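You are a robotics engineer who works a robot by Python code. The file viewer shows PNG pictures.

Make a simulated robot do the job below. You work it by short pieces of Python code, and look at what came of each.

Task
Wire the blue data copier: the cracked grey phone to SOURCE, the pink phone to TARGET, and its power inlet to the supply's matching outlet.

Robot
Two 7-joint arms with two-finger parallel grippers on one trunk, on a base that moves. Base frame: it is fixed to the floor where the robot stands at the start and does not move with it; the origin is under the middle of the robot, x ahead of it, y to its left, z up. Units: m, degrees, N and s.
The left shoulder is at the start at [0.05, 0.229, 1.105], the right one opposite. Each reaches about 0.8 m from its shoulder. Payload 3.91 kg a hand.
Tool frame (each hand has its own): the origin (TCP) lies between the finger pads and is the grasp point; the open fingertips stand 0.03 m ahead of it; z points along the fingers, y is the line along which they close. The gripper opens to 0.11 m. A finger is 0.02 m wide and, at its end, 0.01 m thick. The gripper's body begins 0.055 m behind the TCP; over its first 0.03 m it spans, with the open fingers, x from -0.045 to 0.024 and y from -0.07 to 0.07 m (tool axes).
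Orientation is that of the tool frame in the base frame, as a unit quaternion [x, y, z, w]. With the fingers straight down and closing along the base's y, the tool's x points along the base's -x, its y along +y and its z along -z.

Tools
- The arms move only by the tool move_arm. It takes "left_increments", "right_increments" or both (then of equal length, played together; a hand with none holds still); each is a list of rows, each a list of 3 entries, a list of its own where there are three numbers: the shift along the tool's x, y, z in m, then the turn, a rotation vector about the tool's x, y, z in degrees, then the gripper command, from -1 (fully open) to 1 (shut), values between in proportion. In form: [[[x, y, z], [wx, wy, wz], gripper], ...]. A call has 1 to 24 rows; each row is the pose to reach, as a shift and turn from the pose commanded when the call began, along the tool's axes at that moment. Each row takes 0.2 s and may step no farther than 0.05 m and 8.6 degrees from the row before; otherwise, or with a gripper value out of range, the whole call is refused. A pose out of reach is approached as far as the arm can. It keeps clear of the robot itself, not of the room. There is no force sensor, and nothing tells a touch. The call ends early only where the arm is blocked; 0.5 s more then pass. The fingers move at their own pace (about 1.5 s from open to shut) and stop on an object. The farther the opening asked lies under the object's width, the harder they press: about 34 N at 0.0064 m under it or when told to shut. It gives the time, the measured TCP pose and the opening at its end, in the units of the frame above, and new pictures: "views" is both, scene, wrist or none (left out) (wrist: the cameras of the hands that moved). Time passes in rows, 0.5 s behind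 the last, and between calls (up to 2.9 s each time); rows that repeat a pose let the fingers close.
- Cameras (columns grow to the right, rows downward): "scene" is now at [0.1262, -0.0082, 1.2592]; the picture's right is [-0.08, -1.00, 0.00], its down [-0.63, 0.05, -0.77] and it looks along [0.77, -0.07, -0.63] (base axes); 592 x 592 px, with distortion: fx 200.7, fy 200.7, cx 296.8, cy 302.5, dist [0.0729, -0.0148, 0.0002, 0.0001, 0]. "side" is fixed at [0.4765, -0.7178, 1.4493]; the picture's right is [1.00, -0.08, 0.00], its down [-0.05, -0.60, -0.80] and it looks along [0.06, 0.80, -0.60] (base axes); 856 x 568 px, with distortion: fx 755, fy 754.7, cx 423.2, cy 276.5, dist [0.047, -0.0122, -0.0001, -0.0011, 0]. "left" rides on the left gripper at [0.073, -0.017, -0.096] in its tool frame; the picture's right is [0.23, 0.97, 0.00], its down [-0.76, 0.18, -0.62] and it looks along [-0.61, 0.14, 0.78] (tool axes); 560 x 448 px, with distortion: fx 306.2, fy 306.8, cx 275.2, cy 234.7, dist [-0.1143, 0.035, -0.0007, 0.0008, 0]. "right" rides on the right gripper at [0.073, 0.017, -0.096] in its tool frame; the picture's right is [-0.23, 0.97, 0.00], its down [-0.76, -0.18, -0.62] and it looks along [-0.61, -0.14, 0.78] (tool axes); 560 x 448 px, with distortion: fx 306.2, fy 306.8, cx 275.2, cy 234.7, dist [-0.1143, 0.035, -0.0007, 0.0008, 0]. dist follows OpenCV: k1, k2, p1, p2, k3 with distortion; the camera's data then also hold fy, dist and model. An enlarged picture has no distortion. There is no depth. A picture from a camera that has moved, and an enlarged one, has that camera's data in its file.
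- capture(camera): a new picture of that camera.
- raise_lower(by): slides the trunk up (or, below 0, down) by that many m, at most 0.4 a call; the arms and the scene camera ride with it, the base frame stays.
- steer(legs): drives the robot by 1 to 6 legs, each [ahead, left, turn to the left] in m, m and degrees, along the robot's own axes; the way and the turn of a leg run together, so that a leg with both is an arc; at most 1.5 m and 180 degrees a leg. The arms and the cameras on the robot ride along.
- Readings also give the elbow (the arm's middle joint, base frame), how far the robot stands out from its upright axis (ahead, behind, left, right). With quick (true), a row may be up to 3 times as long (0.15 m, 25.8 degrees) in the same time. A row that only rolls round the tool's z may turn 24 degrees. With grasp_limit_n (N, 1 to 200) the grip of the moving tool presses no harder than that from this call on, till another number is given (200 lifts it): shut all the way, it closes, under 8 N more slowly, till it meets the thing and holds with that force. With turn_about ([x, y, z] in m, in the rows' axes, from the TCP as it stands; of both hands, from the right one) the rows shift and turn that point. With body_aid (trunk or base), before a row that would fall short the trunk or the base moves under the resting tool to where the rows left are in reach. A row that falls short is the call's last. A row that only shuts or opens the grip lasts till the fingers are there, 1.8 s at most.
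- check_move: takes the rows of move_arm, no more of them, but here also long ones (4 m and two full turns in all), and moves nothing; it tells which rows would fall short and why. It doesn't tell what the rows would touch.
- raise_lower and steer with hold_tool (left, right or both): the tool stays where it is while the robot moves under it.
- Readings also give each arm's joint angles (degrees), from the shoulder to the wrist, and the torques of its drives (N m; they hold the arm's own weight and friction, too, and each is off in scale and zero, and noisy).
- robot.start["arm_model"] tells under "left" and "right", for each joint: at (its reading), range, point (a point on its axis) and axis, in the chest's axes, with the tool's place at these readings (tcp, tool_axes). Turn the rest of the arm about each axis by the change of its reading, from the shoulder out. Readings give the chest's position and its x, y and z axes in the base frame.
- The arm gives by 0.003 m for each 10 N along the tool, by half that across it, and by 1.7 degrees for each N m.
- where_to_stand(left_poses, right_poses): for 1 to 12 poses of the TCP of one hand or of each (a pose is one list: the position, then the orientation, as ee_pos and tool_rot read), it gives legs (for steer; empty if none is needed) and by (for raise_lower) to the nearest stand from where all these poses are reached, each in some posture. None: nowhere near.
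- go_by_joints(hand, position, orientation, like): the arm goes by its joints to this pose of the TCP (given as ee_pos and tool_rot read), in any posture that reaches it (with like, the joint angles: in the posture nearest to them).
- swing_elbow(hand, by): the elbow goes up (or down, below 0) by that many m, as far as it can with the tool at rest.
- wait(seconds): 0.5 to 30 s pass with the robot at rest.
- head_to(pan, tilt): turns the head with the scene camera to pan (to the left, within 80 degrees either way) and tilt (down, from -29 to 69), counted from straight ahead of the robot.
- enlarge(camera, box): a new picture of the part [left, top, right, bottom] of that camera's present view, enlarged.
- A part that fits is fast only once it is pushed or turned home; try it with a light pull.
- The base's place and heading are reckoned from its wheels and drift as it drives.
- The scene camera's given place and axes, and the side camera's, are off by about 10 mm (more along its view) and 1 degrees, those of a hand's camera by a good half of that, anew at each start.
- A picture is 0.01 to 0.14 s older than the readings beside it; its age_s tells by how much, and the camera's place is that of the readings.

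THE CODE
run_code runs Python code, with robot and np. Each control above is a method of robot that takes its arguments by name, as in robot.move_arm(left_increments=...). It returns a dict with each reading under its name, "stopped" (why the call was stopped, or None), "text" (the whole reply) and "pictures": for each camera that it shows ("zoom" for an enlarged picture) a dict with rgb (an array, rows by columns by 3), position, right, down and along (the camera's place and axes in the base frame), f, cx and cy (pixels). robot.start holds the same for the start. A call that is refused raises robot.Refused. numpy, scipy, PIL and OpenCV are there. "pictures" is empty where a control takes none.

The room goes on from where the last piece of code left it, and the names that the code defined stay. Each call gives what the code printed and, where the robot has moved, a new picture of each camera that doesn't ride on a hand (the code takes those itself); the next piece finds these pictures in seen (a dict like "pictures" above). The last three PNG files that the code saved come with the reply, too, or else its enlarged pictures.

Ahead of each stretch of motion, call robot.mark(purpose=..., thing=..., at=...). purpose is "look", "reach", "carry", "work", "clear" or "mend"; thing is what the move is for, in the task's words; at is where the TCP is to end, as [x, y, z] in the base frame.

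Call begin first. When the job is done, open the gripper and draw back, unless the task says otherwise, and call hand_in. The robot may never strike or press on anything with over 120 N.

Request:
begin()

```text
The code runs in /workdir/runs/start0.
clock: 0.0
left_ee_pos: [0.3336, 0.1119, 1.1659]
left_tool_rot: [0.0, 1.0, 0.0, 0.0]
left_opening: 0.1098
left_joint angles: [121.4, 34.0, -77.8, 106.5, 125.3, -108.9, 81.4]
left_joint torques: [11.01, -0.58, 4.29, -2.73, -0.02, -0.01, 0.06]
left_elbow: [0.2749, 0.3842, 1.2479]
right_ee_pos: [0.3569, -0.2154, 1.1184]
right_tool_rot: [0.001, 1.0, 0.0, 0.001]
right_opening: 0.1103
right_joint angles: [107.3, 51.6, -70.0, 113.4, -64.7, 115.2, -110.3]
right_joint torques: [7.29, -1.32, 4.64, -0.61, 0.03, -0.01, -0.1]
right_elbow: [0.2448, -0.4592, 1.1711]
trunk travel left (down, up): [-0.325, 0.178]
robot x, y, heading: [-0.0006, -0.0011, -0.1]
stands out: [0.401, 0.295, 0.449, 0.528]
chest position: [0.0001, -0.0004, 1.1059]
chest axes: [[1.0, 0.0, 0.0], [0.0, 1.0, 0.0], [0.0, 0.0, 1.0]]
head pan, tilt: [-4.8, 39.3]
at 0 s; pictures: scene, side
```

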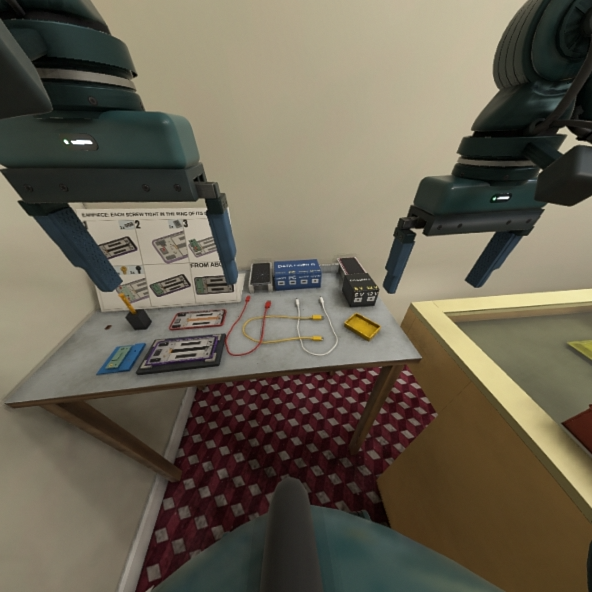

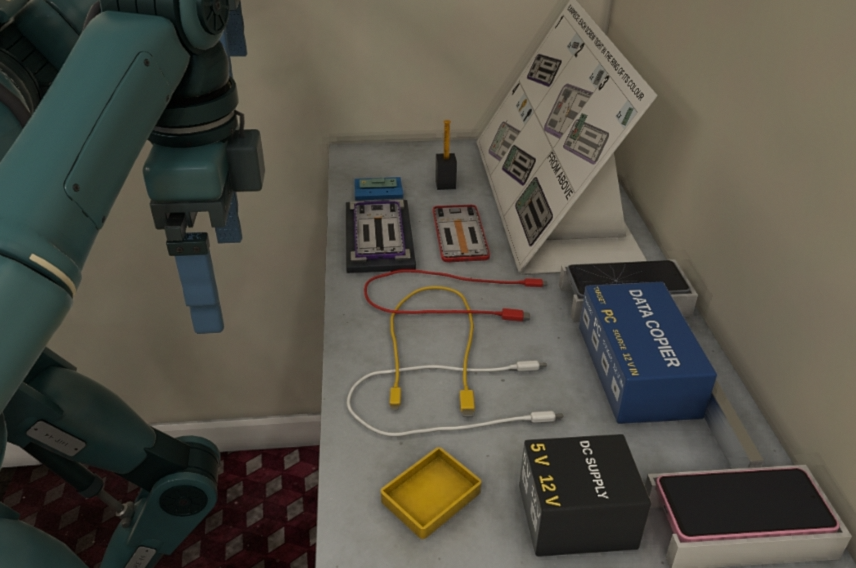

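```python
from PIL import Image
import json
print(robot.start.keys())
print({k:v for k,v in robot.start.items() if k not in('pictures','text')})
def sv(p,name):
    Image.fromarray(p['rgb']).save(name)
r=robot.enlarge(camera='scene',box=[220,240,400,380]); print(r['pictures']['zoom'].keys()); print({k:v for k,v in r['pictures']['zoom'].items() if k!='rgb'}); sv(r['pictures']['zoom'],'a.png')
r=robot.enlarge(camera='scene',box=[240,245,340,315]); sv(r['pictures']['zoom'],'b.png')
r=robot.enlarge(camera='side',box=[330,240,730,470]); sv(r['pictures']['zoom'],'c.png')
```

```text
dict_keys(['stopped', 'text', 'clock', 'left_ee_pos', 'left_tool_rot', 'left_opening', 'left_joint angles', 'left_joint torques', 'left_elbow', 'right_ee_pos', 'right_tool_rot', 'right_opening', 'right_joint angles', 'right_joint torques', 'right_elbow', 'trunk travel left (down, up)', 'robot x, y, heading', 'stands out', 'chest position', 'chest axes', 'head pan, tilt', 'pictures', 'arm_model'])
{'stopped': None, 'clock': 0.0, 'left_ee_pos': [0.3336, 0.1119, 1.1659], 'left_tool_rot': [0.0, 1.0, 0.0, 0.0], 'left_opening': 0.1098, 'left_joint angles': [121.4, 34.0, -77.8, 106.5, 125.3, -108.9, 81.4], 'left_joint torques': [11.01, -0.58, 4.29, -2.73, -0.02, -0.01, 0.06], 'left_elbow': [0.2749, 0.3842, 1.2479], 'right_ee_pos': [0.3569, -0.2154, 1.1184], 'right_tool_rot': [0.001, 1.0, 0.0, 0.001], 'right_opening': 0.1103, 'right_joint angles': [107.3, 51.6, -70.0, 113.4, -64.7, 115.2, -110.3], 'right_joint torques': [7.29, -1.32, 4.64, -0.61, 0.03, -0.01, -0.1], 'right_elbow': [0.2448, -0.4592, 1.1711], 'trunk travel left (down, up)': [-0.325, 0.178], 'robot x, y, heading': [-0.0006, -0.0011, -0.1], 'stands out': [0.401, 0.295, 0.449, 0.528], 'chest position': [0.0001, -0.0004, 1.1059], 'chest axes':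 [[1.0, 0.0, 0.0], [0.0, 1.0, 0.0], [0.0, 0.0, 1.0]], 'head pan, tilt': [-4.8, 39.3], 'arm_model': {'left': {'at': [121.44, 34.03, -77.81, 106.48, 125.3, -108.85, 81.39], 'range': [[-66.0, 170.0], [-23.0, 147.0], [-147.0, 147.0], [2.0, 144.0], [-164.0, 164.0], [-115.0, 115.0], [-172.0, 172.0]], 'point': [[0.05, 0.1646, 0.0], [0.05, 0.229, 0.0], [0.1158, 0.281, 0.0402], [0.2763, 0.3863, 0.1433], [0.3055, 0.3026, 0.1853], [0.3343, 0.1118, 0.2514], [0.3343, 0.1117, 0.1964]], 'axis': [[0.0, -1.0, 0.0], [-0.5216, 0.0, 0.8532], [-0.707, -0.5596, -0.4323], [0.6107, -0.175, -0.7723], [-0.1414, 0.9355, -0.3237], [-0.9888, -0.1494, 0.0001], [0.0, 0.0007, 1.0]], 'slides': [False, False, False, False, False, False, False], 'tcp': [0.3343, 0.1116, 0.0614], 'tool_axes': [[-1.0, 0.0004, 0.0], [0.0004, 1.0, -0.0007], [0.0, -0.0007, -1.0]]}, 'right': {'at': [107.26, 51.59, -69.99, 113.43, -64.66, 115.16, -110.32], 'range': [[-66.0, 170.0], [-23.0, 147.0], [-147.0, 147.0], [2.0, 144.0], [-164.0, 164.0], [-115.0, 115.0], [-172.0, 172.0]], 'point': [[0.05, -0.1646, 0.0], [0.05, -0.229, 0.0], [0.1052, -0.3019, 0.0171], [0.246, -0.4602, 0.0681], [0.292, -0.3886, 0.1168], [0.3564, -0.2158, 0.2039], [0.3564, -0.2157, 0.1489]], 'axis': [[0.0, -1.0, 0.0], [0.2967, 0.0, -0.955], [0.5933, -0.7835, 0.1844], [-0.5349, -0.2126, 0.8177], [0.316, 0.8472, 0.427], [-0.9371, 0.349, 0.0011], [-0.0003, 0.0022, -1.0]], 'slides': [False, False, False, False, False, False, False], 'tcp': [0.3564, -0.2154, 0.0139], 'tool_axes': [[-1.0, 0.0019, 0.0003], [0.0019, 1.0, 0.0022], [-0.0003, 0.0022, -1.0]]}}}
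dict_keys(['position', 'right', 'down', 'along', 'f', 'cx', 'cy', 'age_s', 'rgb'])
{'position': array([ 0.1262, -0.0082,  1.2592]), 'right': array([-0.0844, -0.9964,  0.    ]), 'down': array([-0.6305,  0.0534, -0.7744]), 'along': array([ 0.7716, -0.0654, -0.6327]), 'f': 669.5, 'cx': 253.6, 'cy': 271.5, 'age_s': 0.03}
at 0 s; pictures: a.png, b.png, c.png
```

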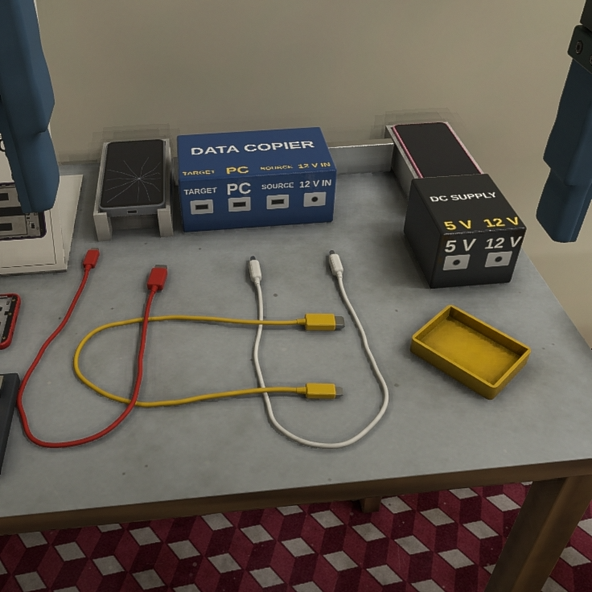

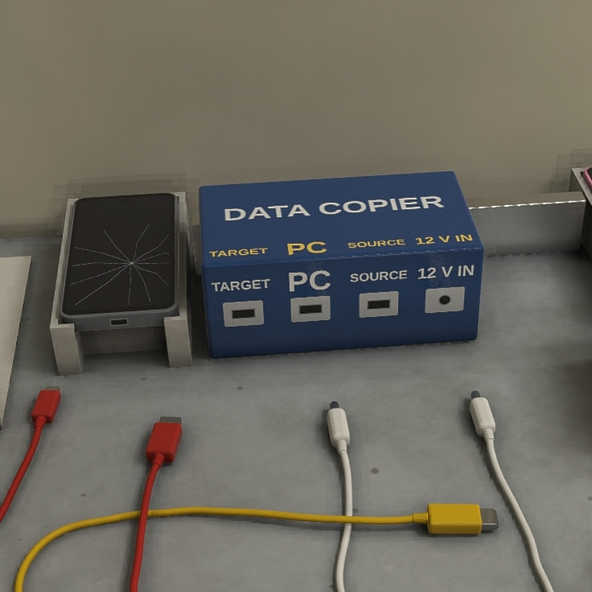

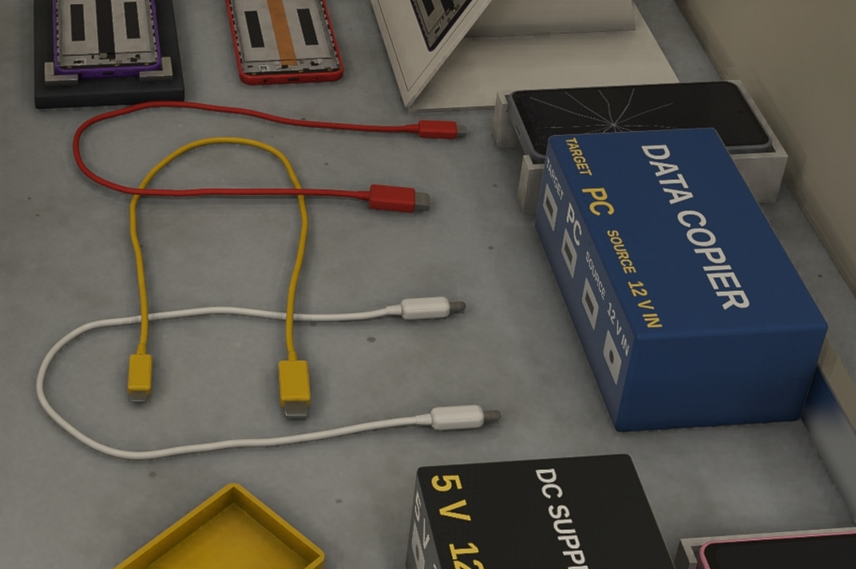

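```python
r=robot.enlarge(camera='scene',box=[315,245,395,325]); sv(r['pictures']['zoom'],'a.png')
r=robot.enlarge(camera='side',box=[500,380,856,568]); sv(r['pictures']['zoom'],'b.png')
r=robot.enlarge(camera='side',box=[440,240,720,440]); sv(r['pictures']['zoom'],'c.png')
print(robot.start['pictures']['scene'].keys())
for c in ('scene','side'): print({k:v for k,v in robot.start['pictures'][c].items() if k!='rgb'})
```

```text
dict_keys(['position', 'right', 'down', 'along', 'f', 'cx', 'cy', 'fy', 'dist', 'model', 'age_s', 'rgb'])
{'position': array([ 0.1262, -0.0082,  1.2592]), 'right': array([-0.0844, -0.9964,  0.    ]), 'down': array([-0.6305,  0.0534, -0.7744]), 'along': array([ 0.7716, -0.0654, -0.6327]), 'f': 200.7, 'cx': 296.8, 'cy': 302.5, 'fy': 200.7, 'dist': array([ 0.0729, -0.0148,  0.0002,  0.0001,  0.    ]), 'model': 'radial', 'age_s': 0.03}
{'position': array([ 0.4765, -0.7178,  1.4493]), 'right': array([ 0.9968, -0.0794,  0.    ]), 'down': array([-0.0474, -0.5952, -0.8022]), 'along': array([ 0.0637,  0.7996, -0.5971]), 'f': 755.0, 'cx': 423.2, 'cy': 276.5, 'fy': 754.7, 'dist': array([ 0.047 , -0.0122, -0.0001, -0.0011,  0.    ]), 'model': 'radial', 'age_s': 0.091}
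at 0 s; pictures: a.png, b.png, c.png
```

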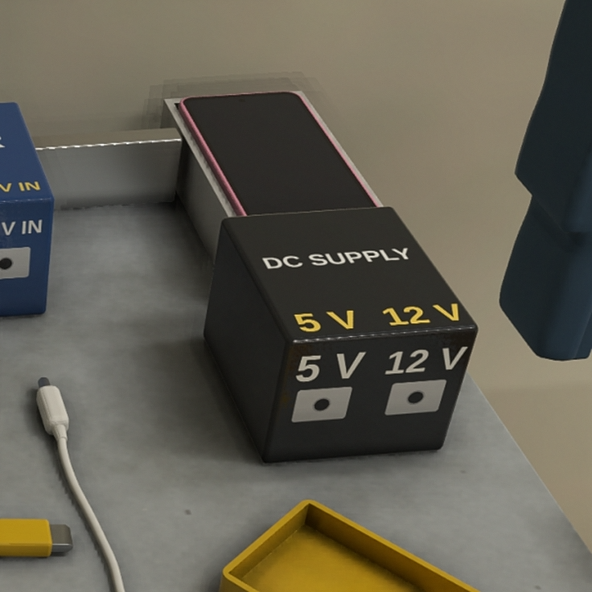

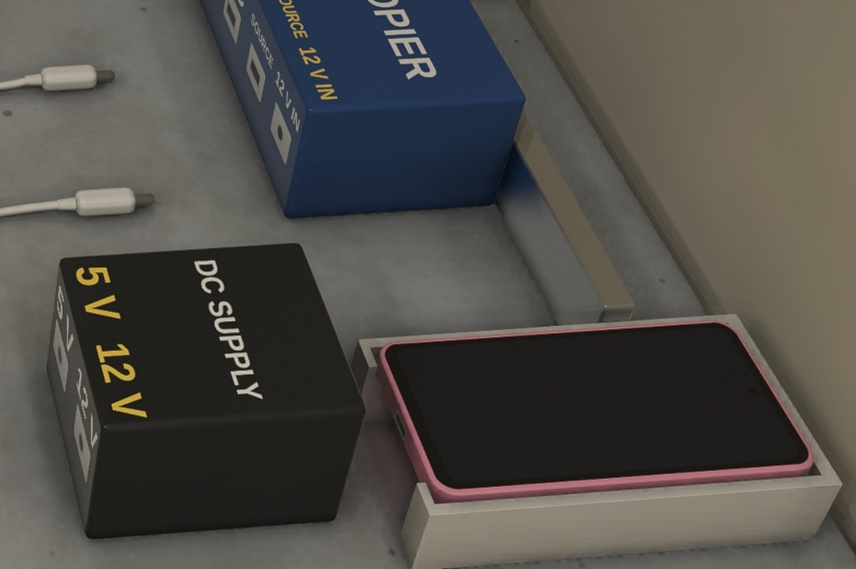

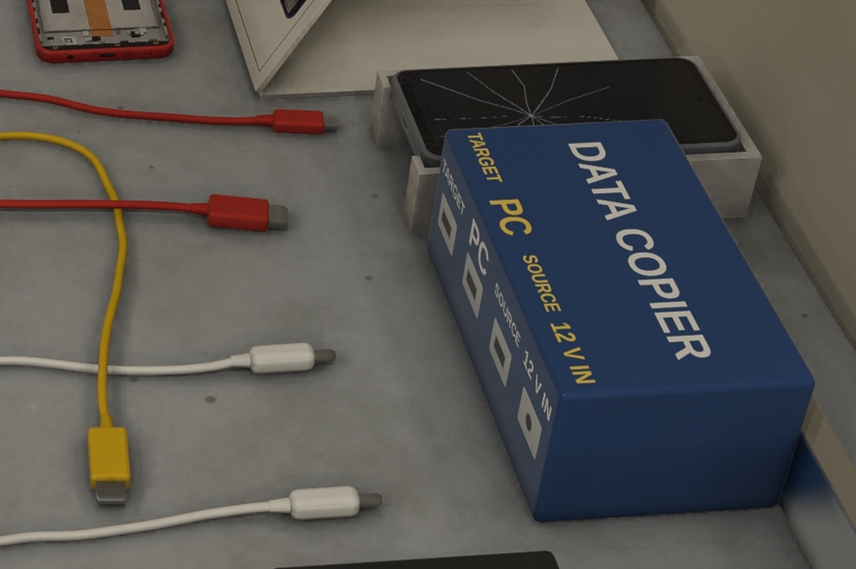

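```python
import cv2
from scipy.spatial.transform import Rotation as Rot
from scipy.optimize import least_squares
np.set_printoptions(precision=4,suppress=True,linewidth=150)
def camR(c):
    R=np.array([c['right'],c['down'],c['along']],float)
    u,s,vt=np.linalg.svd(R); return u@vt
def Kd(c):
    K=np.array([[c['f'],0,c['cx']],[0,c.get('fy',c['f']),c['cy']],[0,0,1.]])
    return K,np.array(c.get('dist',np.zeros(5)),float)
def ray(c,uv):
    K,d=Kd(c)
    x=cv2.undistortPointsIter(np.array([[uv]],float),K,d,None,None,(cv2.TERM_CRITERIA_COUNT|cv2.TERM_CRITERIA_EPS,100,1e-10))[0,0]
    v=camR(c).T@np.array([x[0],x[1],1.]); return np.array(c['position'],float),v/np.linalg.norm(v)
def proj(c,P):
    K,d=Kd(c); P=np.atleast_2d(np.array(P,float))
    q=(P-np.array(c['position']))@camR(c).T
    return cv2.projectPoints(q,np.zeros(3),np.zeros(3),K,d)[0][:,0].squeeze()
def tri(*obs):
    A=np.zeros((3,3));b=np.zeros(3);rs=[]
    for c,uv in obs:
        o,v=ray(c,uv);M=np.eye(3)-np.outer(v,v);A+=M;b+=M@o;rs.append((o,M))
    p=np.linalg.solve(A,b)
    return p,[float(np.linalg.norm(M@(p-o))) for o,M in rs]
def onz(c,uv,z):
    o,v=ray(c,uv); return o+v*(z-o[2])/v[2]
def zoom(cam,box,name=None):
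    p=robot.enlarge(camera=cam,box=box)['pictures']['zoom']
    if name: sv(p,name)
    return p
Z1=zoom('scene',[220,240,400,380]); Z2=zoom('scene',[240,245,340,315]); Z3=zoom('scene',[315,245,395,325])
S1=zoom('side',[330,240,730,470]); S2=zoom('side',[500,380,856,568]); S3=zoom('side',[440,240,720,440])
print([z['rgb'].shape for z in (Z1,Z2,Z3,S1,S2,S3)])
pts={
'cop top FL':((Z2,(203,258)),(S3,(446,131))),
'cop top FR':((Z2,(484,247)),(S3,(566,396))),
'cop top BR':((Z2,(455,171)),(S3,(814,381))),
'cop top BL':((Z2,(200,186)),(S3,(666,120))),
'cop bot FR':((Z2,(475,338)),(S3,(536,520))),
'target':((Z2,(243,314)),(S3,(447,226))),
'pc':((Z2,(310,309)),(S3,(472,286))),
'source':((Z2,(378,304)),(S3,(499,352))),
'12vin':((Z2,(445,300)),(S3,(529,423))),
'greyport':((Z2,(119,322)),(S3,(405,122))),
'sup top FL':((Z3,(290,339)),(S2,(61,259))),
'sup top FR':((Z3,(477,327)),(S2,(106,428))),
'sup top BR':((Z3,(393,207)),(S2,(364,409))),
'sup top BL':((Z3,(220,218)),(S2,(302,243))),
'sup bot FR':((Z3,(443,449)),(S2,(88,538))),
'sup12':((Z3,(415,397)),(S2,(81,449))),
'sup5':((Z3,(321,404)),(S2,(61,357))),
'pink BL':((Z3,(180,97)),(S2,(733,322))),
'pink BR':((Z3,(299,92)),(S2,(817,470))),
'redC tip':((Z2,(53,387)),(S3,(338,124))),
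'redA tip':((Z2,(171,417)),(S3,(288,215))),
'w1 tip':((Z2,(333,402)),(S3,(335,355))),
'w2 tip':((Z2,(474,392)),(S3,(382,499))),
'yelA tip':((Z2,(497,518)),(S3,(112,500))),
'yelC tip':((Z1,(342,391)),(S1,(138,401))),
}
for k,o in pts.items():
    p,e=tri(*o); print(k,p,np.round(e,4))
```

```text
[(592, 592, 3), (592, 592, 3), (592, 592, 3), (569, 856, 3), (569, 856, 3), (569, 856, 3)]
cop top FL [0.741  0.0154 0.8832] [0.0074 0.0074]
cop top FR [ 0.7431 -0.1531  0.8834] [0.0052 0.0052]
cop top BR [ 0.8398 -0.1515  0.8837] [0.0062 0.0062]
cop top BL [0.8407 0.0185 0.8796] [0.0061 0.0061]
cop bot FR [ 0.7427 -0.153   0.8162] [0.0058 0.0058]
target [ 0.7406 -0.0056  0.8443] [0.0056 0.0056]
pc [ 0.7407 -0.0471  0.8456] [0.0056 0.0056]
source [ 0.7407 -0.0893  0.847 ] [0.0057 0.0057]
12vin [ 0.741  -0.1312  0.8477] [0.0054 0.0054]
greyport [0.7397 0.0705 0.844 ] [0.0051 0.0051]
sup top FL [ 0.6173 -0.2306  0.8857] [0.0047 0.0047]
sup top FR [ 0.6183 -0.312   0.8868] [0.0044 0.0044]
sup top BR [ 0.7148 -0.3107  0.8872] [0.0052 0.0052]
sup top BL [ 0.7166 -0.2278  0.8841] [0.0053 0.0053]
sup bot FR [ 0.6174 -0.3134  0.8199] [0.0041 0.0041]
sup12 [ 0.6167 -0.2937  0.8503] [0.0055 0.0055]
sup5 [ 0.6165 -0.2508  0.8501] [0.0047 0.0047]
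pink BL [ 0.8922 -0.2566  0.8554] [0.0067 0.0067]
pink BR [ 0.8904 -0.3266  0.8561] [0.0072 0.0072]
redC tip [0.7202 0.1133 0.8115] [0.0051 0.0051]
redA tip [0.6806 0.0403 0.8153] [0.0045 0.0045]
w1 tip [ 0.6825 -0.0563  0.8179] [0.0052 0.0052]
w2 tip [ 0.6832 -0.1413  0.8196] [0.0051 0.0051]
yelA tip [ 0.5761 -0.1343  0.819 ] [0.0038 0.0038]
yelC tip [ 0.4937 -0.1168  0.8175] [0.0033 0.0033]
at 0 s; pictures: 011_zoom.png, 012_zoom.png, 013_zoom.png
```

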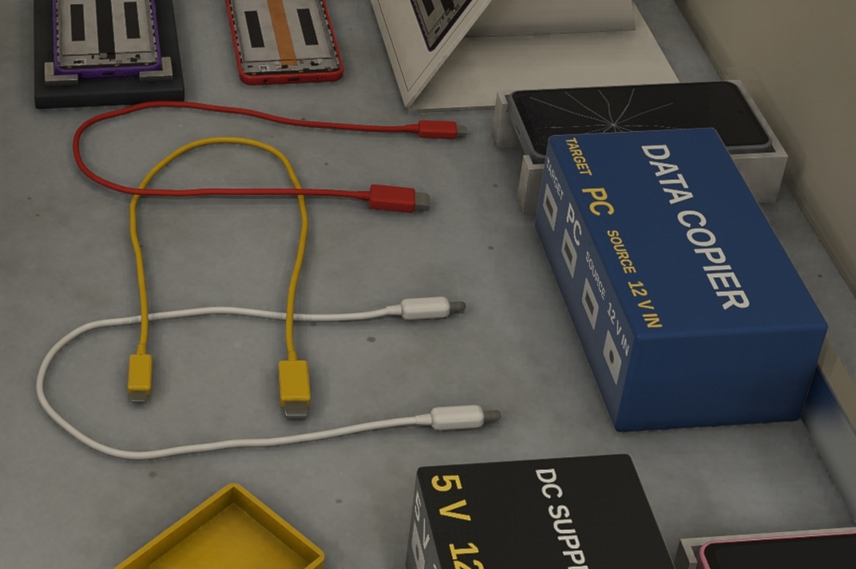

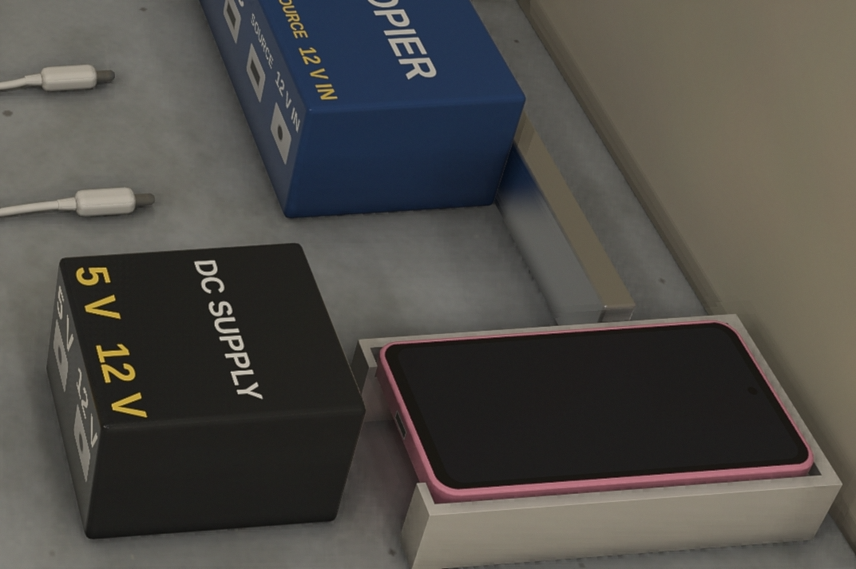

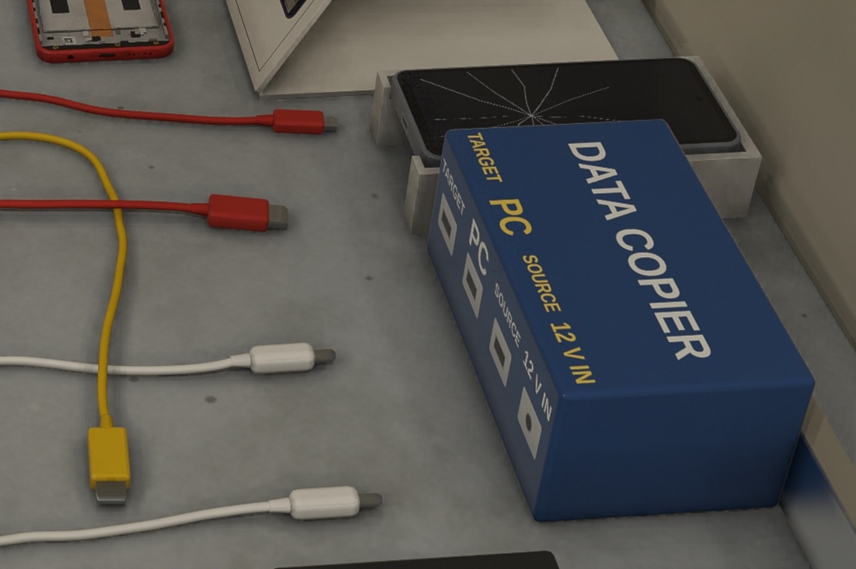

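```python
a=zoom('side',[470,255,612,350]); b=zoom('side',[365,345,507,440]); c=zoom('side',[620,470,762,565]); d=zoom('side',[480,345,622,440])
im=np.vstack([np.hstack([a['rgb'],b['rgb']]),np.hstack([c['rgb'][:min(len(c['rgb']),len(d['rgb']))],d['rgb'][:min(len(c['rgb']),len(d['rgb']))]])])
Image.fromarray(im).save('a.png')
SA,SB,SC,SD=a,b,c,d
e=zoom('scene',[238,275,288,325],'b.png'); ZE=e
S0=robot.start['pictures']['side']; Z0=robot.start['pictures']['scene']
for k,o in {'tray far':((Z1,(449,307)),(S0,(439,447))),'tray right':((Z1,(530,350)),(S0,(481,481))),'tray near':((Z1,(492,392)),(S0,(421,529))),'tray left':((Z1,(412,343)),(S0,(381,490)))}.items():
    print(k,*tri(*o))
for k,uv in {'pink port':(401,426),'pink FL':(380,347),'pink FR':(437,497)}.items(): print(k,onz(S2,uv,0.851 if 'port' in k else 0.855))
for k,uv in {'cr FL':(359,340),'cr FR':(431,507),'cr FRin':(416,483),'cr BL':(737,315),'cr BR':(840,484),'rail end':(607,308),'rail end2':(634,307)}.items(): print(k,onz(S2,uv,0.855))
print('table front',onz(S0,(318,500),0.818),onz(S0,(329,143),0.812), onz(Z0,(421,360),0.818),onz(Z0,(4,403),0.812))
```

```text
tray far [ 0.5358 -0.2155  0.8663] [0.0052216340739819605, 0.0052216340739818495]
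tray right [ 0.5433 -0.273   0.8458] [0.03193285030687939, 0.03193285030687939]
tray near [ 0.5103 -0.2583  0.7884] [0.0009548544104894567, 0.0009548544104893747]
tray left [ 0.4989 -0.2018  0.8257] [0.03761918843591062, 0.03761918843591054]
pink port [ 0.7369 -0.2984  0.851 ]
pink FL [ 0.7393 -0.2641  0.855 ]
pink FR [ 0.7381 -0.3326  0.855 ]
cr FL [ 0.7321 -0.26    0.855 ]
cr FR [ 0.7344 -0.3365  0.855 ]
cr FRin [ 0.7324 -0.3262  0.855 ]
cr BL [ 0.889  -0.2599  0.855 ]
cr BR [ 0.8892 -0.3391  0.855 ]
rail end [ 0.8379 -0.2522  0.855 ]
rail end2 [ 0.8491 -0.2526  0.855 ]
table front [ 0.4096 -0.2366  0.818 ] [0.4038 0.5616 0.812 ] [ 0.4099 -0.3461  0.818 ] [0.395  0.5781 0.812 ]
at 0 s; pictures: a.png, b.png
```

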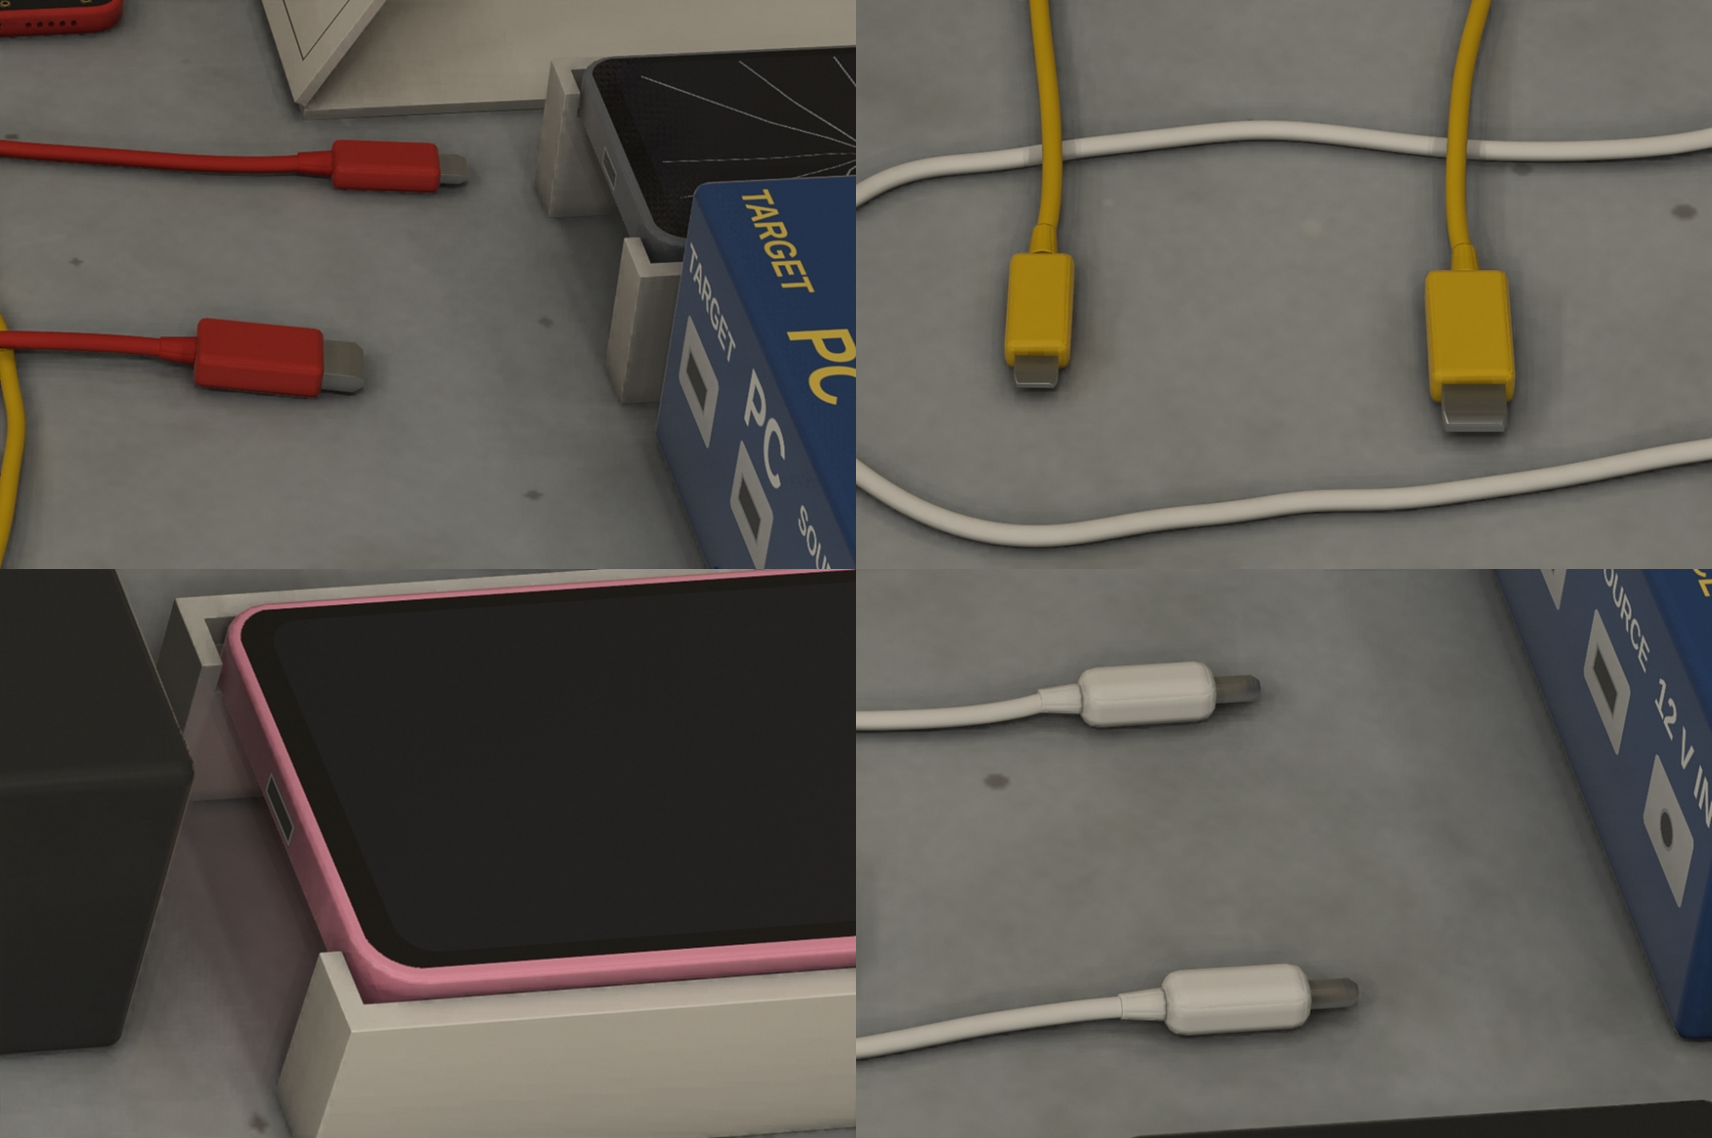

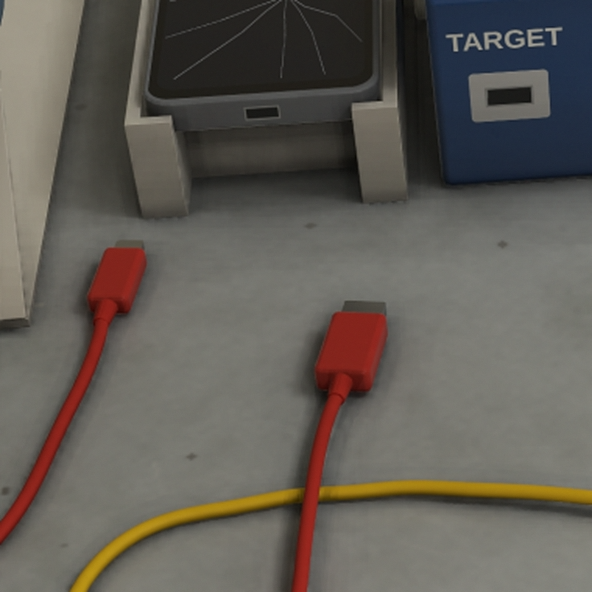

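```python
rl=robot.capture(camera='left'); rr=robot.capture(camera='right')
print(rl.keys()); print(rl['text'])
L0=rl['pictures']['left']; R0=rr['pictures']['right']
print({k:v for k,v in L0.items() if k!='rgb'})
Image.fromarray(np.hstack([L0['rgb'],R0['rgb']])).save('a.png')
for uv in [(439,447),(481,481),(421,529),(381,490)]: print('tray',onz(S0,uv,0.835))
for uv in [(449,307),(530,350),(492,392),(412,343)]: print('tray',onz(Z1,uv,0.835))
def plen(c,uvs,z=0.819):
    P=np.array([onz(c,u,z) for u in uvs]); return np.linalg.norm(np.diff(P,axis=0),axis=1).sum(),P[[0,-1]]
print('yel',plen(S1,[(141,354),(144,315),(137,250),(134,205),(152,175),(185,150),(220,140),(260,145),(288,162),(300,200),(302,250),(292,305),(291,360)]))
print('red',plen(S1,[(418,128),(370,128),(300,122),(220,109),(170,103),(120,110),(85,125),(75,150),(88,175),(125,190),(200,192),(300,193),(370,196)]))
print('wht',plen(S1,[(402,309),(340,317),(280,316),(220,310),(150,317),(90,326),(55,350),(40,390),(55,420),(100,447),(140,456),(230,443),(330,435),(431,418)]))
```

```text
dict_keys(['stopped', 'text', 'taken', 'pictures'])
taken
{'position': array([0.2622, 0.096 , 1.2639]), 'right': array([-0.2257,  0.9742,  0.0001]), 'down': array([0.7623, 0.1766, 0.6227]), 'along': array([ 0.6066,  0.1406, -0.7825]), 'f': 306.2, 'cx': 275.2, 'cy': 234.7, 'fy': 306.8, 'dist': array([-0.1143,  0.035 , -0.0007,  0.0008,  0.    ]), 'model': 'radial', 'age_s': 0.034}
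tray [ 0.5348 -0.1936  0.835 ]
tray [ 0.5724 -0.2401  0.835 ]
tray [ 0.5086 -0.2901  0.835 ]
tray [ 0.4727 -0.2429  0.835 ]
tray [ 0.5754 -0.2307  0.835 ]
tray [ 0.5148 -0.2841  0.835 ]
tray [ 0.4713 -0.2338  0.835 ]
tray [ 0.532  -0.1834  0.835 ]
yel (np.float64(0.4385592228122881), array([[ 0.4945, -0.087 ,  0.819 ],
       [ 0.5752, -0.098 ,  0.819 ]]))
red (np.float64(0.4550778418943123), array([[0.6825, 0.1023, 0.819 ],
       [0.6405, 0.0366, 0.819 ]]))
wht (np.float64(0.4607738724751578), array([[ 0.6422, -0.0633,  0.819 ],
       [ 0.6426, -0.1455,  0.819 ]]))
at 0 s; pictures: a.png
```

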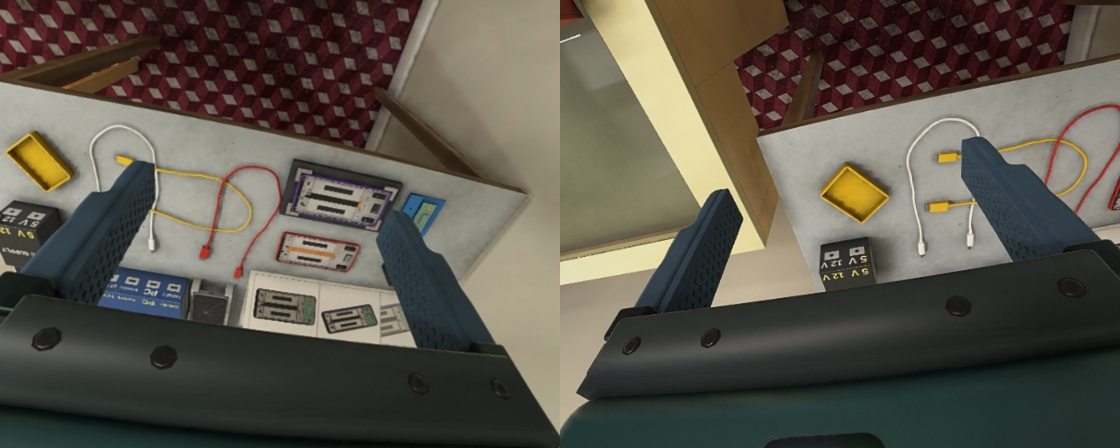

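```python
a=zoom('side',[130,110,340,350],'a.png'); SF=a
b=zoom('scene',[370,130,592,310],'b.png'); ZF=b
c=zoom('scene',[280,280,592,592],'c.png'); ZC=c
for k,o in {'poster BR':((Z0,(243,302)),(S0,(519,270))),'poster TR':((Z0,(228,205)),(S0,(657,96))),'poster BL':((Z0,(101,311)),(S0,(477,143)))}.items(): print(k,*tri(*o))
for uv in [(378,478),(392,530),(436,414),(352,455),(176,478)]: print(uv,onz(Z0,uv,0))
def pose(p,yaw=0,pitch=0):
    R=Rot.from_euler('z',yaw,degrees=True)*Rot.from_euler('y',-pitch,degrees=True)*Rot.from_quat([0,1,0,0])
    return list(p)+list(R.as_quat())
print(Rot.from_quat(pose([0,0,0],0,20)[3:]).as_matrix())
r=robot.where_to_stand(left_poses=[pose([0.72,0.07,0.87],0,20),pose([0.72,-0.09,0.87],0,20),pose([0.69,0.108,0.845],0,20),pose([0.56,-0.10,0.845],-90,15)],right_poses=[pose([0.72,-0.13,0.87],0,20),pose([0.72,-0.295,0.87],0,10),pose([0.49,-0.10,0.845],-90,10)])
print(r['text'])
```

```text
poster BR [0.6802 0.1311 0.8194] [0.0005025210017089154, 0.0005025210017089443]
poster TR [0.8362 0.1455 1.078 ] [0.010614928204299401, 0.010614928204299023]
poster BL [0.6834 0.5731 0.8029] [0.006989010828570522, 0.006989010828570667]
(378, 478) [ 0.338 -0.407  0.   ]
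(392, 530) [ 0.1843 -0.3985  0.    ]
(436, 414) [ 0.5852 -0.85    0.    ]
(352, 455) [ 0.429  -0.3128  0.    ]
(176, 478) [0.4221 0.5316 0.    ]
[[-0.9397  0.      0.342 ]
 [ 0.      1.      0.    ]
 [-0.342   0.     -0.9397]]
legs: [[0.225, 0.0, 0.0]]
by: 0.0
at 0 s; pictures: scene, side, a.png, b.png, c.png
```

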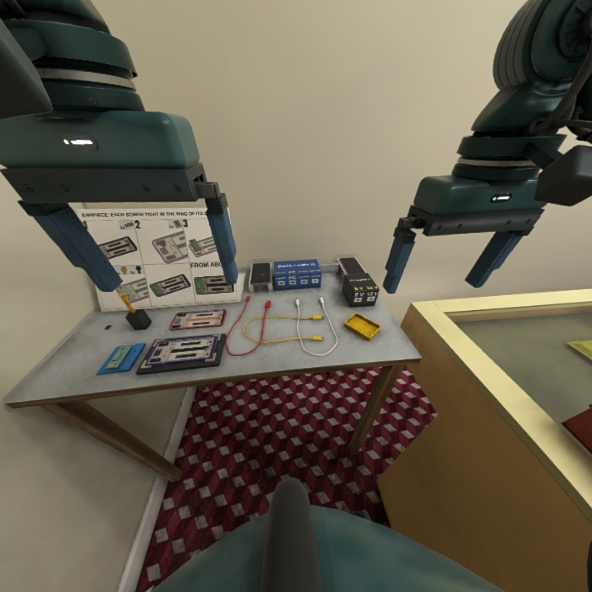

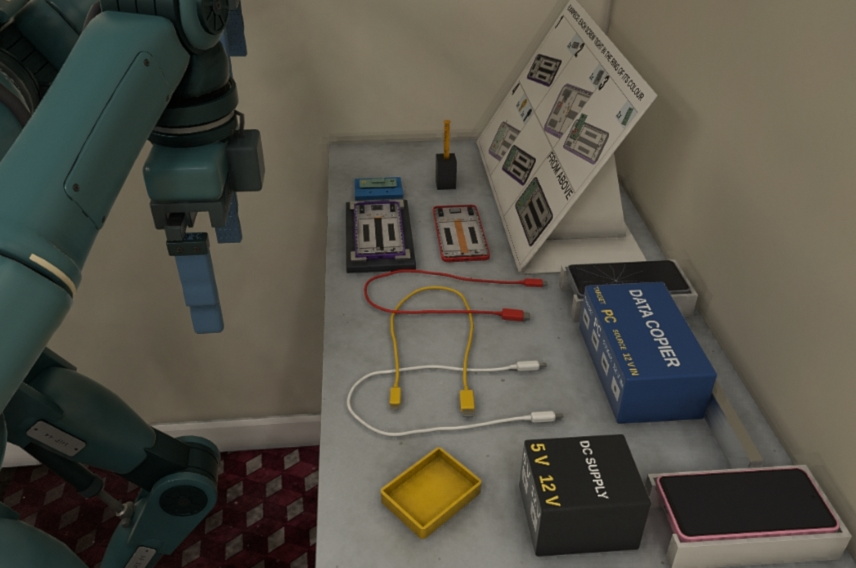

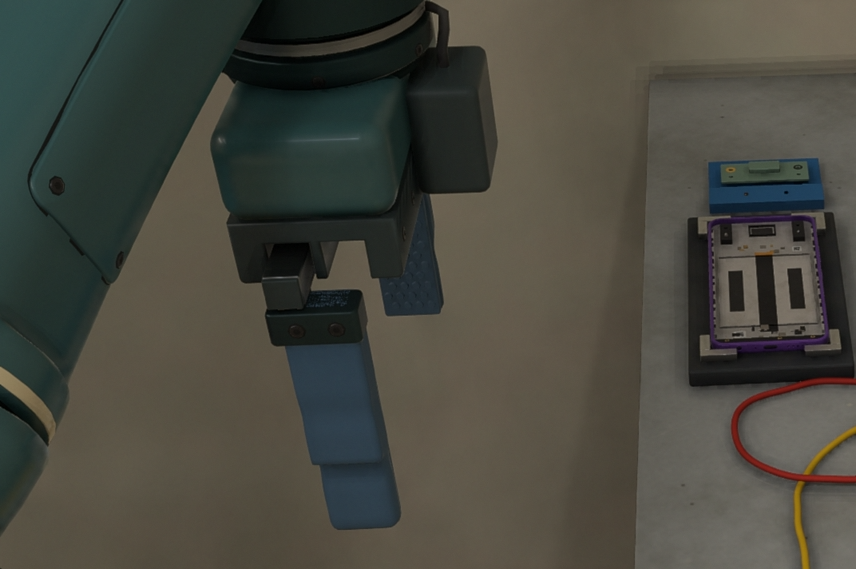

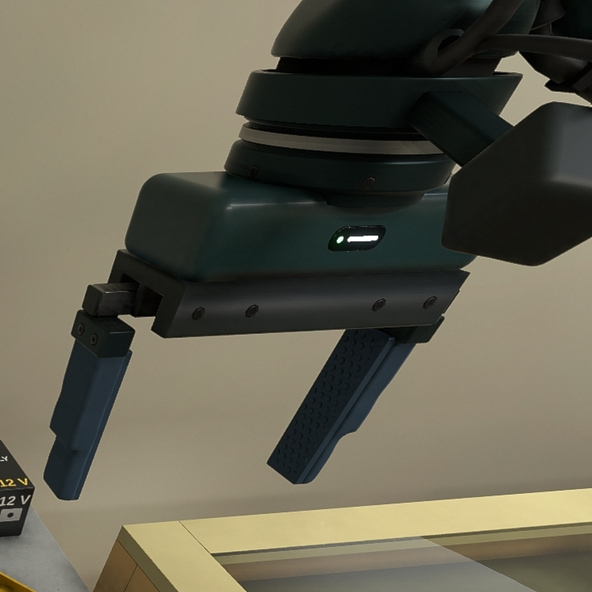

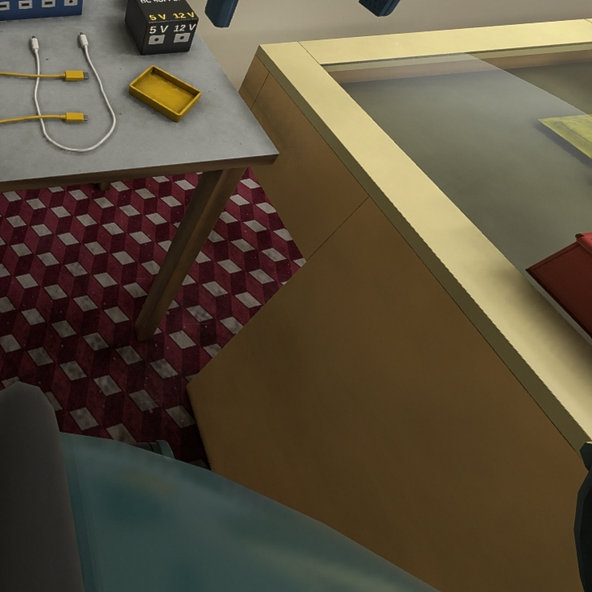

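```python
for uv in [(110,432),(160,445),(170,452),(120,425)]:
    print('wheel',uv,onz(ZC,uv,0.1),onz(ZC,uv,0.2))
print('leg',onz(ZC,(137,338),0),onz(ZC,(152,340),0),onz(ZC,(140,320),0))
def ony(c,uv,y):
    o,v=ray(c,uv); return o+v*(y-o[1])/v[1]
def onx(c,uv,x):
    o,v=ray(c,uv); return o+v*(x-o[0])/v[0]
print('counter',onz(ZC,(187,385),0),ony(ZC,(260,46),-0.405),ony(ZC,(590,455),-0.405),ony(ZC,(368,200),-0.405))
print('counter tri',tri((Z0,(412,303)),(R0,(207,247))))
AM=robot.start['arm_model']
def fk(hand,q,chest=np.array([0,0,1.1059]),full=False):
    m=AM[hand]; R=np.eye(3); t=np.zeros(3); pts=[]
    for i in range(7):
        p=np.array(m['point'][i]); a=np.array(m['axis'][i]); a=a/np.linalg.norm(a)
        pts.append(R@p+t+chest)
        Ri=Rot.from_rotvec(a*np.radians(q[i]-m['at'][i])).as_matrix()
        t=t+R@(p-Ri@p); R=R@Ri
    P=R@np.array(m['tcp'])+t+chest; Rt=R@np.array(m['tool_axes']).T
    return (P,Rt,np.array(pts)) if full else (P,Rt)
def ik(hand,ps,chest,q0=None):
    m=AM[hand]; q0=np.array(m['at'] if q0 is None else q0,float); rg=np.array(m['range'])
    Rt=Rot.from_quat(ps[3:]).as_matrix()
    def f(q):
        P,R=fk(hand,q,chest); return np.r_[(P-ps[:3])*1000,Rot.from_matrix(R@Rt.T).as_rotvec()*300,(q-q0)*0.01]
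    s=least_squares(f,np.clip(q0,rg[:,0]+2.1,rg[:,1]-2.1),bounds=(rg[:,0]+2,rg[:,1]-2))
    return s.x,np.linalg.norm(s.fun[:6]),fk(hand,s.x,chest,True)[2][3]
for ch in ([0.12,0.0,1.1059],[0.17,0.03,1.1059]):
  ch=np.array(ch); print(ch)
  for h,p,y,t in [('left',[0.72,0.07,0.87],0,20),('left',[0.72,-0.09,0.87],0,20),('left',[0.69,0.108,0.845],0,20),('left',[0.56,-0.10,0.845],-90,0),('left',[0.56,-0.10,0.845],-90,20),('left',[0.59,-0.295,0.87],0,25),('right',[0.72,-0.13,0.87],0,20),('right',[0.72,-0.295,0.87],0,10),('right',[0.49,-0.10,0.845],-90,0),('right',[0.67,-0.27,0.88],0,0),('right',[0.67,-0.27,0.88],180,0),('left',[0.67,-0.27,0.88],0,0),('left',[0.67,-0.27,0.88],-90,30)]:
    q,e,el=ik(h,np.array(pose(p,y,t)),ch); print(h,p,y,t,np.round(q),round(e,1),el)
```

```text
wheel (110, 432) [ 0.2554 -0.1785  0.1   ] [ 0.2442 -0.1638  0.2   ]
wheel (160, 445) [ 0.2276 -0.2761  0.1   ] [ 0.2189 -0.253   0.2   ]
wheel (170, 452) [ 0.216 -0.293  0.1  ] [ 0.2083 -0.2685  0.2   ]
wheel (120, 425) [ 0.2642 -0.2019  0.1   ] [ 0.2523 -0.1852  0.2   ]
leg [ 0.4363 -0.3043  0.    ] [ 0.4287 -0.3419  0.    ] [ 0.4753 -0.3237  0.    ]
counter [ 0.3324 -0.3983  0.    ] [ 0.5875 -0.405   0.8544] [ 0.1311 -0.405   0.8519] [ 0.3369 -0.405   0.8342]
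counter tri (array([ 0.5053, -0.3367,  0.9258]), [0.0004913700406917489, 0.0004913700406919181])
[0.12   0.     1.1059]
left [0.72, 0.07, 0.87] 0 20 [  92.   17. -105.   73.   79.  -66.   61.] 0.0 [0.4723 0.2998 1.1137]
left [0.72, -0.09, 0.87] 0 20 [  91.  -14. -108.   42.   87.  -67.   59.] 0.0 [0.467  0.138  1.1042]
left [0.69, 0.108, 0.845] 0 20 [  90.   26. -105.   85.   73.  -65.   65.] 0.0 [0.4579 0.3455 1.1018]
left [0.56, -0.1, 0.845] -90 0 [  89.   -5. -102.   73.   93.  -78.  -12.] 0.0 [0.477  0.1825 1.0962]
left [0.56, -0.1, 0.845] -90 20 [ 84.   8. -98.  85.  90. -62. -14.] 0.0 [0.478  0.2503 1.0715]
left [0.59, -0.295, 0.87] 0 25 [ 79. -21. -90.  63.  53. -78.  85.] 83.7 [0.4468 0.0993 1.0508]
right [0.72, -0.13, 0.87] 0 20 [  85.   27.  -92.   78. -110.   72. -125.] 0.0 [ 0.4541 -0.3516  1.0787]
right [0.72, -0.295, 0.87] 0 10 [  84.   41.  -89.   70.  -98.   77. -151.] 0.0 [ 0.4143 -0.4193  1.081 ]
right [0.49, -0.1, 0.845] -90 0 [  72.   35.  -84.  117. -105.   92.   -9.] 0.0 [ 0.4222 -0.3927  1.0276]
right [0.67, -0.27, 0.88] 0 0 [  85.   42.  -88.   77.  -93.   87. -146.] 0.0 [ 0.4117 -0.423   1.0847]
right [0.67, -0.27, 0.88] 180 0 [ 83.  42. -85.  77. -95.  89.  34.] 0.0 [ 0.4112 -0.4226  1.0765]
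left [0.67, -0.27, 0.88] 0 0 [ 85. -21. -90.  42.  85. -77.  63.] 109.0 [0.4513 0.0993 1.0829]
left [0.67, -0.27, 0.88] -90 30 [ 82. -21. -90.  34. 102. -57. -40.] 45.4 [0.4497 0.0993 1.0679]
[0.17   0.03   1.1059]
left [0.72, 0.07, 0.87] 0 20 [  93.   17. -105.   85.   75.  -70.   73.] 0.0 [0.522  0.3309 1.117 ]
left [0.72, -0.09, 0.87] 0 20 [  93.  -13. -108.   55.   84.  -69.   72.] 0.0 [0.5172 0.1691 1.1142]
left [0.69, 0.108, 0.845] 0 20 [  90.   25. -105.   95.   69.  -69.   77.] 0.0 [0.5085 0.374  1.1018]
left [0.56, -0.1, 0.845] -90 0 [  90.   -9. -103.   78.   92.  -78.   -3.] 0.0 [0.5231 0.1915 1.099 ]
left [0.56, -0.1, 0.845] -90 20 [  85.    4. -100.   91.   86.  -60.   -2.] 0.0 [0.5294 0.2592 1.0778]
left [0.59, -0.295, 0.87] 0 25 [ 77. -21. -90.  71.  51. -80.  91.] 104.8 [0.495  0.1293 1.0423]
right [0.72, -0.13, 0.87] 0 20 [  83.   37.  -91.   94. -113.   75. -120.] 0.0 [ 0.4769 -0.3708  1.0744]
right [0.72, -0.295, 0.87] 0 10 [  83.   53.  -88.   84.  -99.   77. -148.] 0.0 [ 0.4216 -0.4341  1.0813]
right [0.49, -0.1, 0.845] -90 0 [  69.   43.  -84.  130. -107.   93.   -5.] 0.0 [ 0.4447 -0.3969  1.0231]
right [0.67, -0.27, 0.88] 0 0 [  84.   53.  -88.   91.  -94.   87. -143.] 0.0 [ 0.4198 -0.436   1.0848]
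right [0.67, -0.27, 0.88] 180 0 [ 81.  53. -84.  91. -95.  89.  37.] 0.0 [ 0.4193 -0.4356  1.0768]
left [0.67, -0.27, 0.88] 0 0 [ 85. -21. -90.  50.  84. -77.  71.] 112.6 [0.5011 0.1293 1.0804]
left [0.67, -0.27, 0.88] -90 30 [ 81. -21. -90.  44.  96. -56. -29.] 42.9 [0.4991 0.1293 1.0637]
at 0 s; pictures: none, as the robot has not moved
```

```python
robot.mark(purpose='reach',thing='cables in front of the data copier',at=[0.477,-0.215,1.118])
r=robot.steer(legs=[[0.12,0,0]]); print(r['text']); ST=r
L1=robot.capture(camera='left')['pictures']['left']; R1=robot.capture(camera='right')['pictures']['right']
Image.fromarray(np.hstack([L1['rgb'],R1['rgb']])).save('a.png')
```

```text
clock: 1.5
left_ee_pos: [0.4551, 0.1102, 1.1675]
left_tool_rot: [0.0, 1.0, 0.0, 0.0]
left_opening: 0.1098
left_joint angles: [121.4, 34.0, -77.8, 106.5, 125.3, -108.8, 81.4]
left_joint torques: [10.7, -0.86, 4.54, -2.9, -0.03, 0.01, 0.0]
left_elbow: [0.3959, 0.384, 1.2458]
right_ee_pos: [0.4767, -0.2163, 1.1182]
right_tool_rot: [0.001, 1.0, 0.0, 0.001]
right_opening: 0.1103
right_joint angles: [107.3, 51.6, -70.0, 113.4, -64.7, 115.2, -110.3]
right_joint torques: [7.32, -1.0, 4.7, -0.59, 0.03, 0.01, -0.11]
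right_elbow: [0.3635, -0.4591, 1.1737]
trunk travel left (down, up): [-0.325, 0.178]
robot x, y, heading: [0.1205, 0.0002, -0.0]
stands out: [0.402, 0.295, 0.449, 0.528]
chest position: [0.1196, -0.0009, 1.1045]
chest axes: [[1.0, -0.0005, -0.0003], [0.0005, 1.0, 0.0], [0.0003, 0.0, 1.0]]
head pan, tilt: [-4.8, 39.3]
at 2 s; pictures: scene, side, a.png
```

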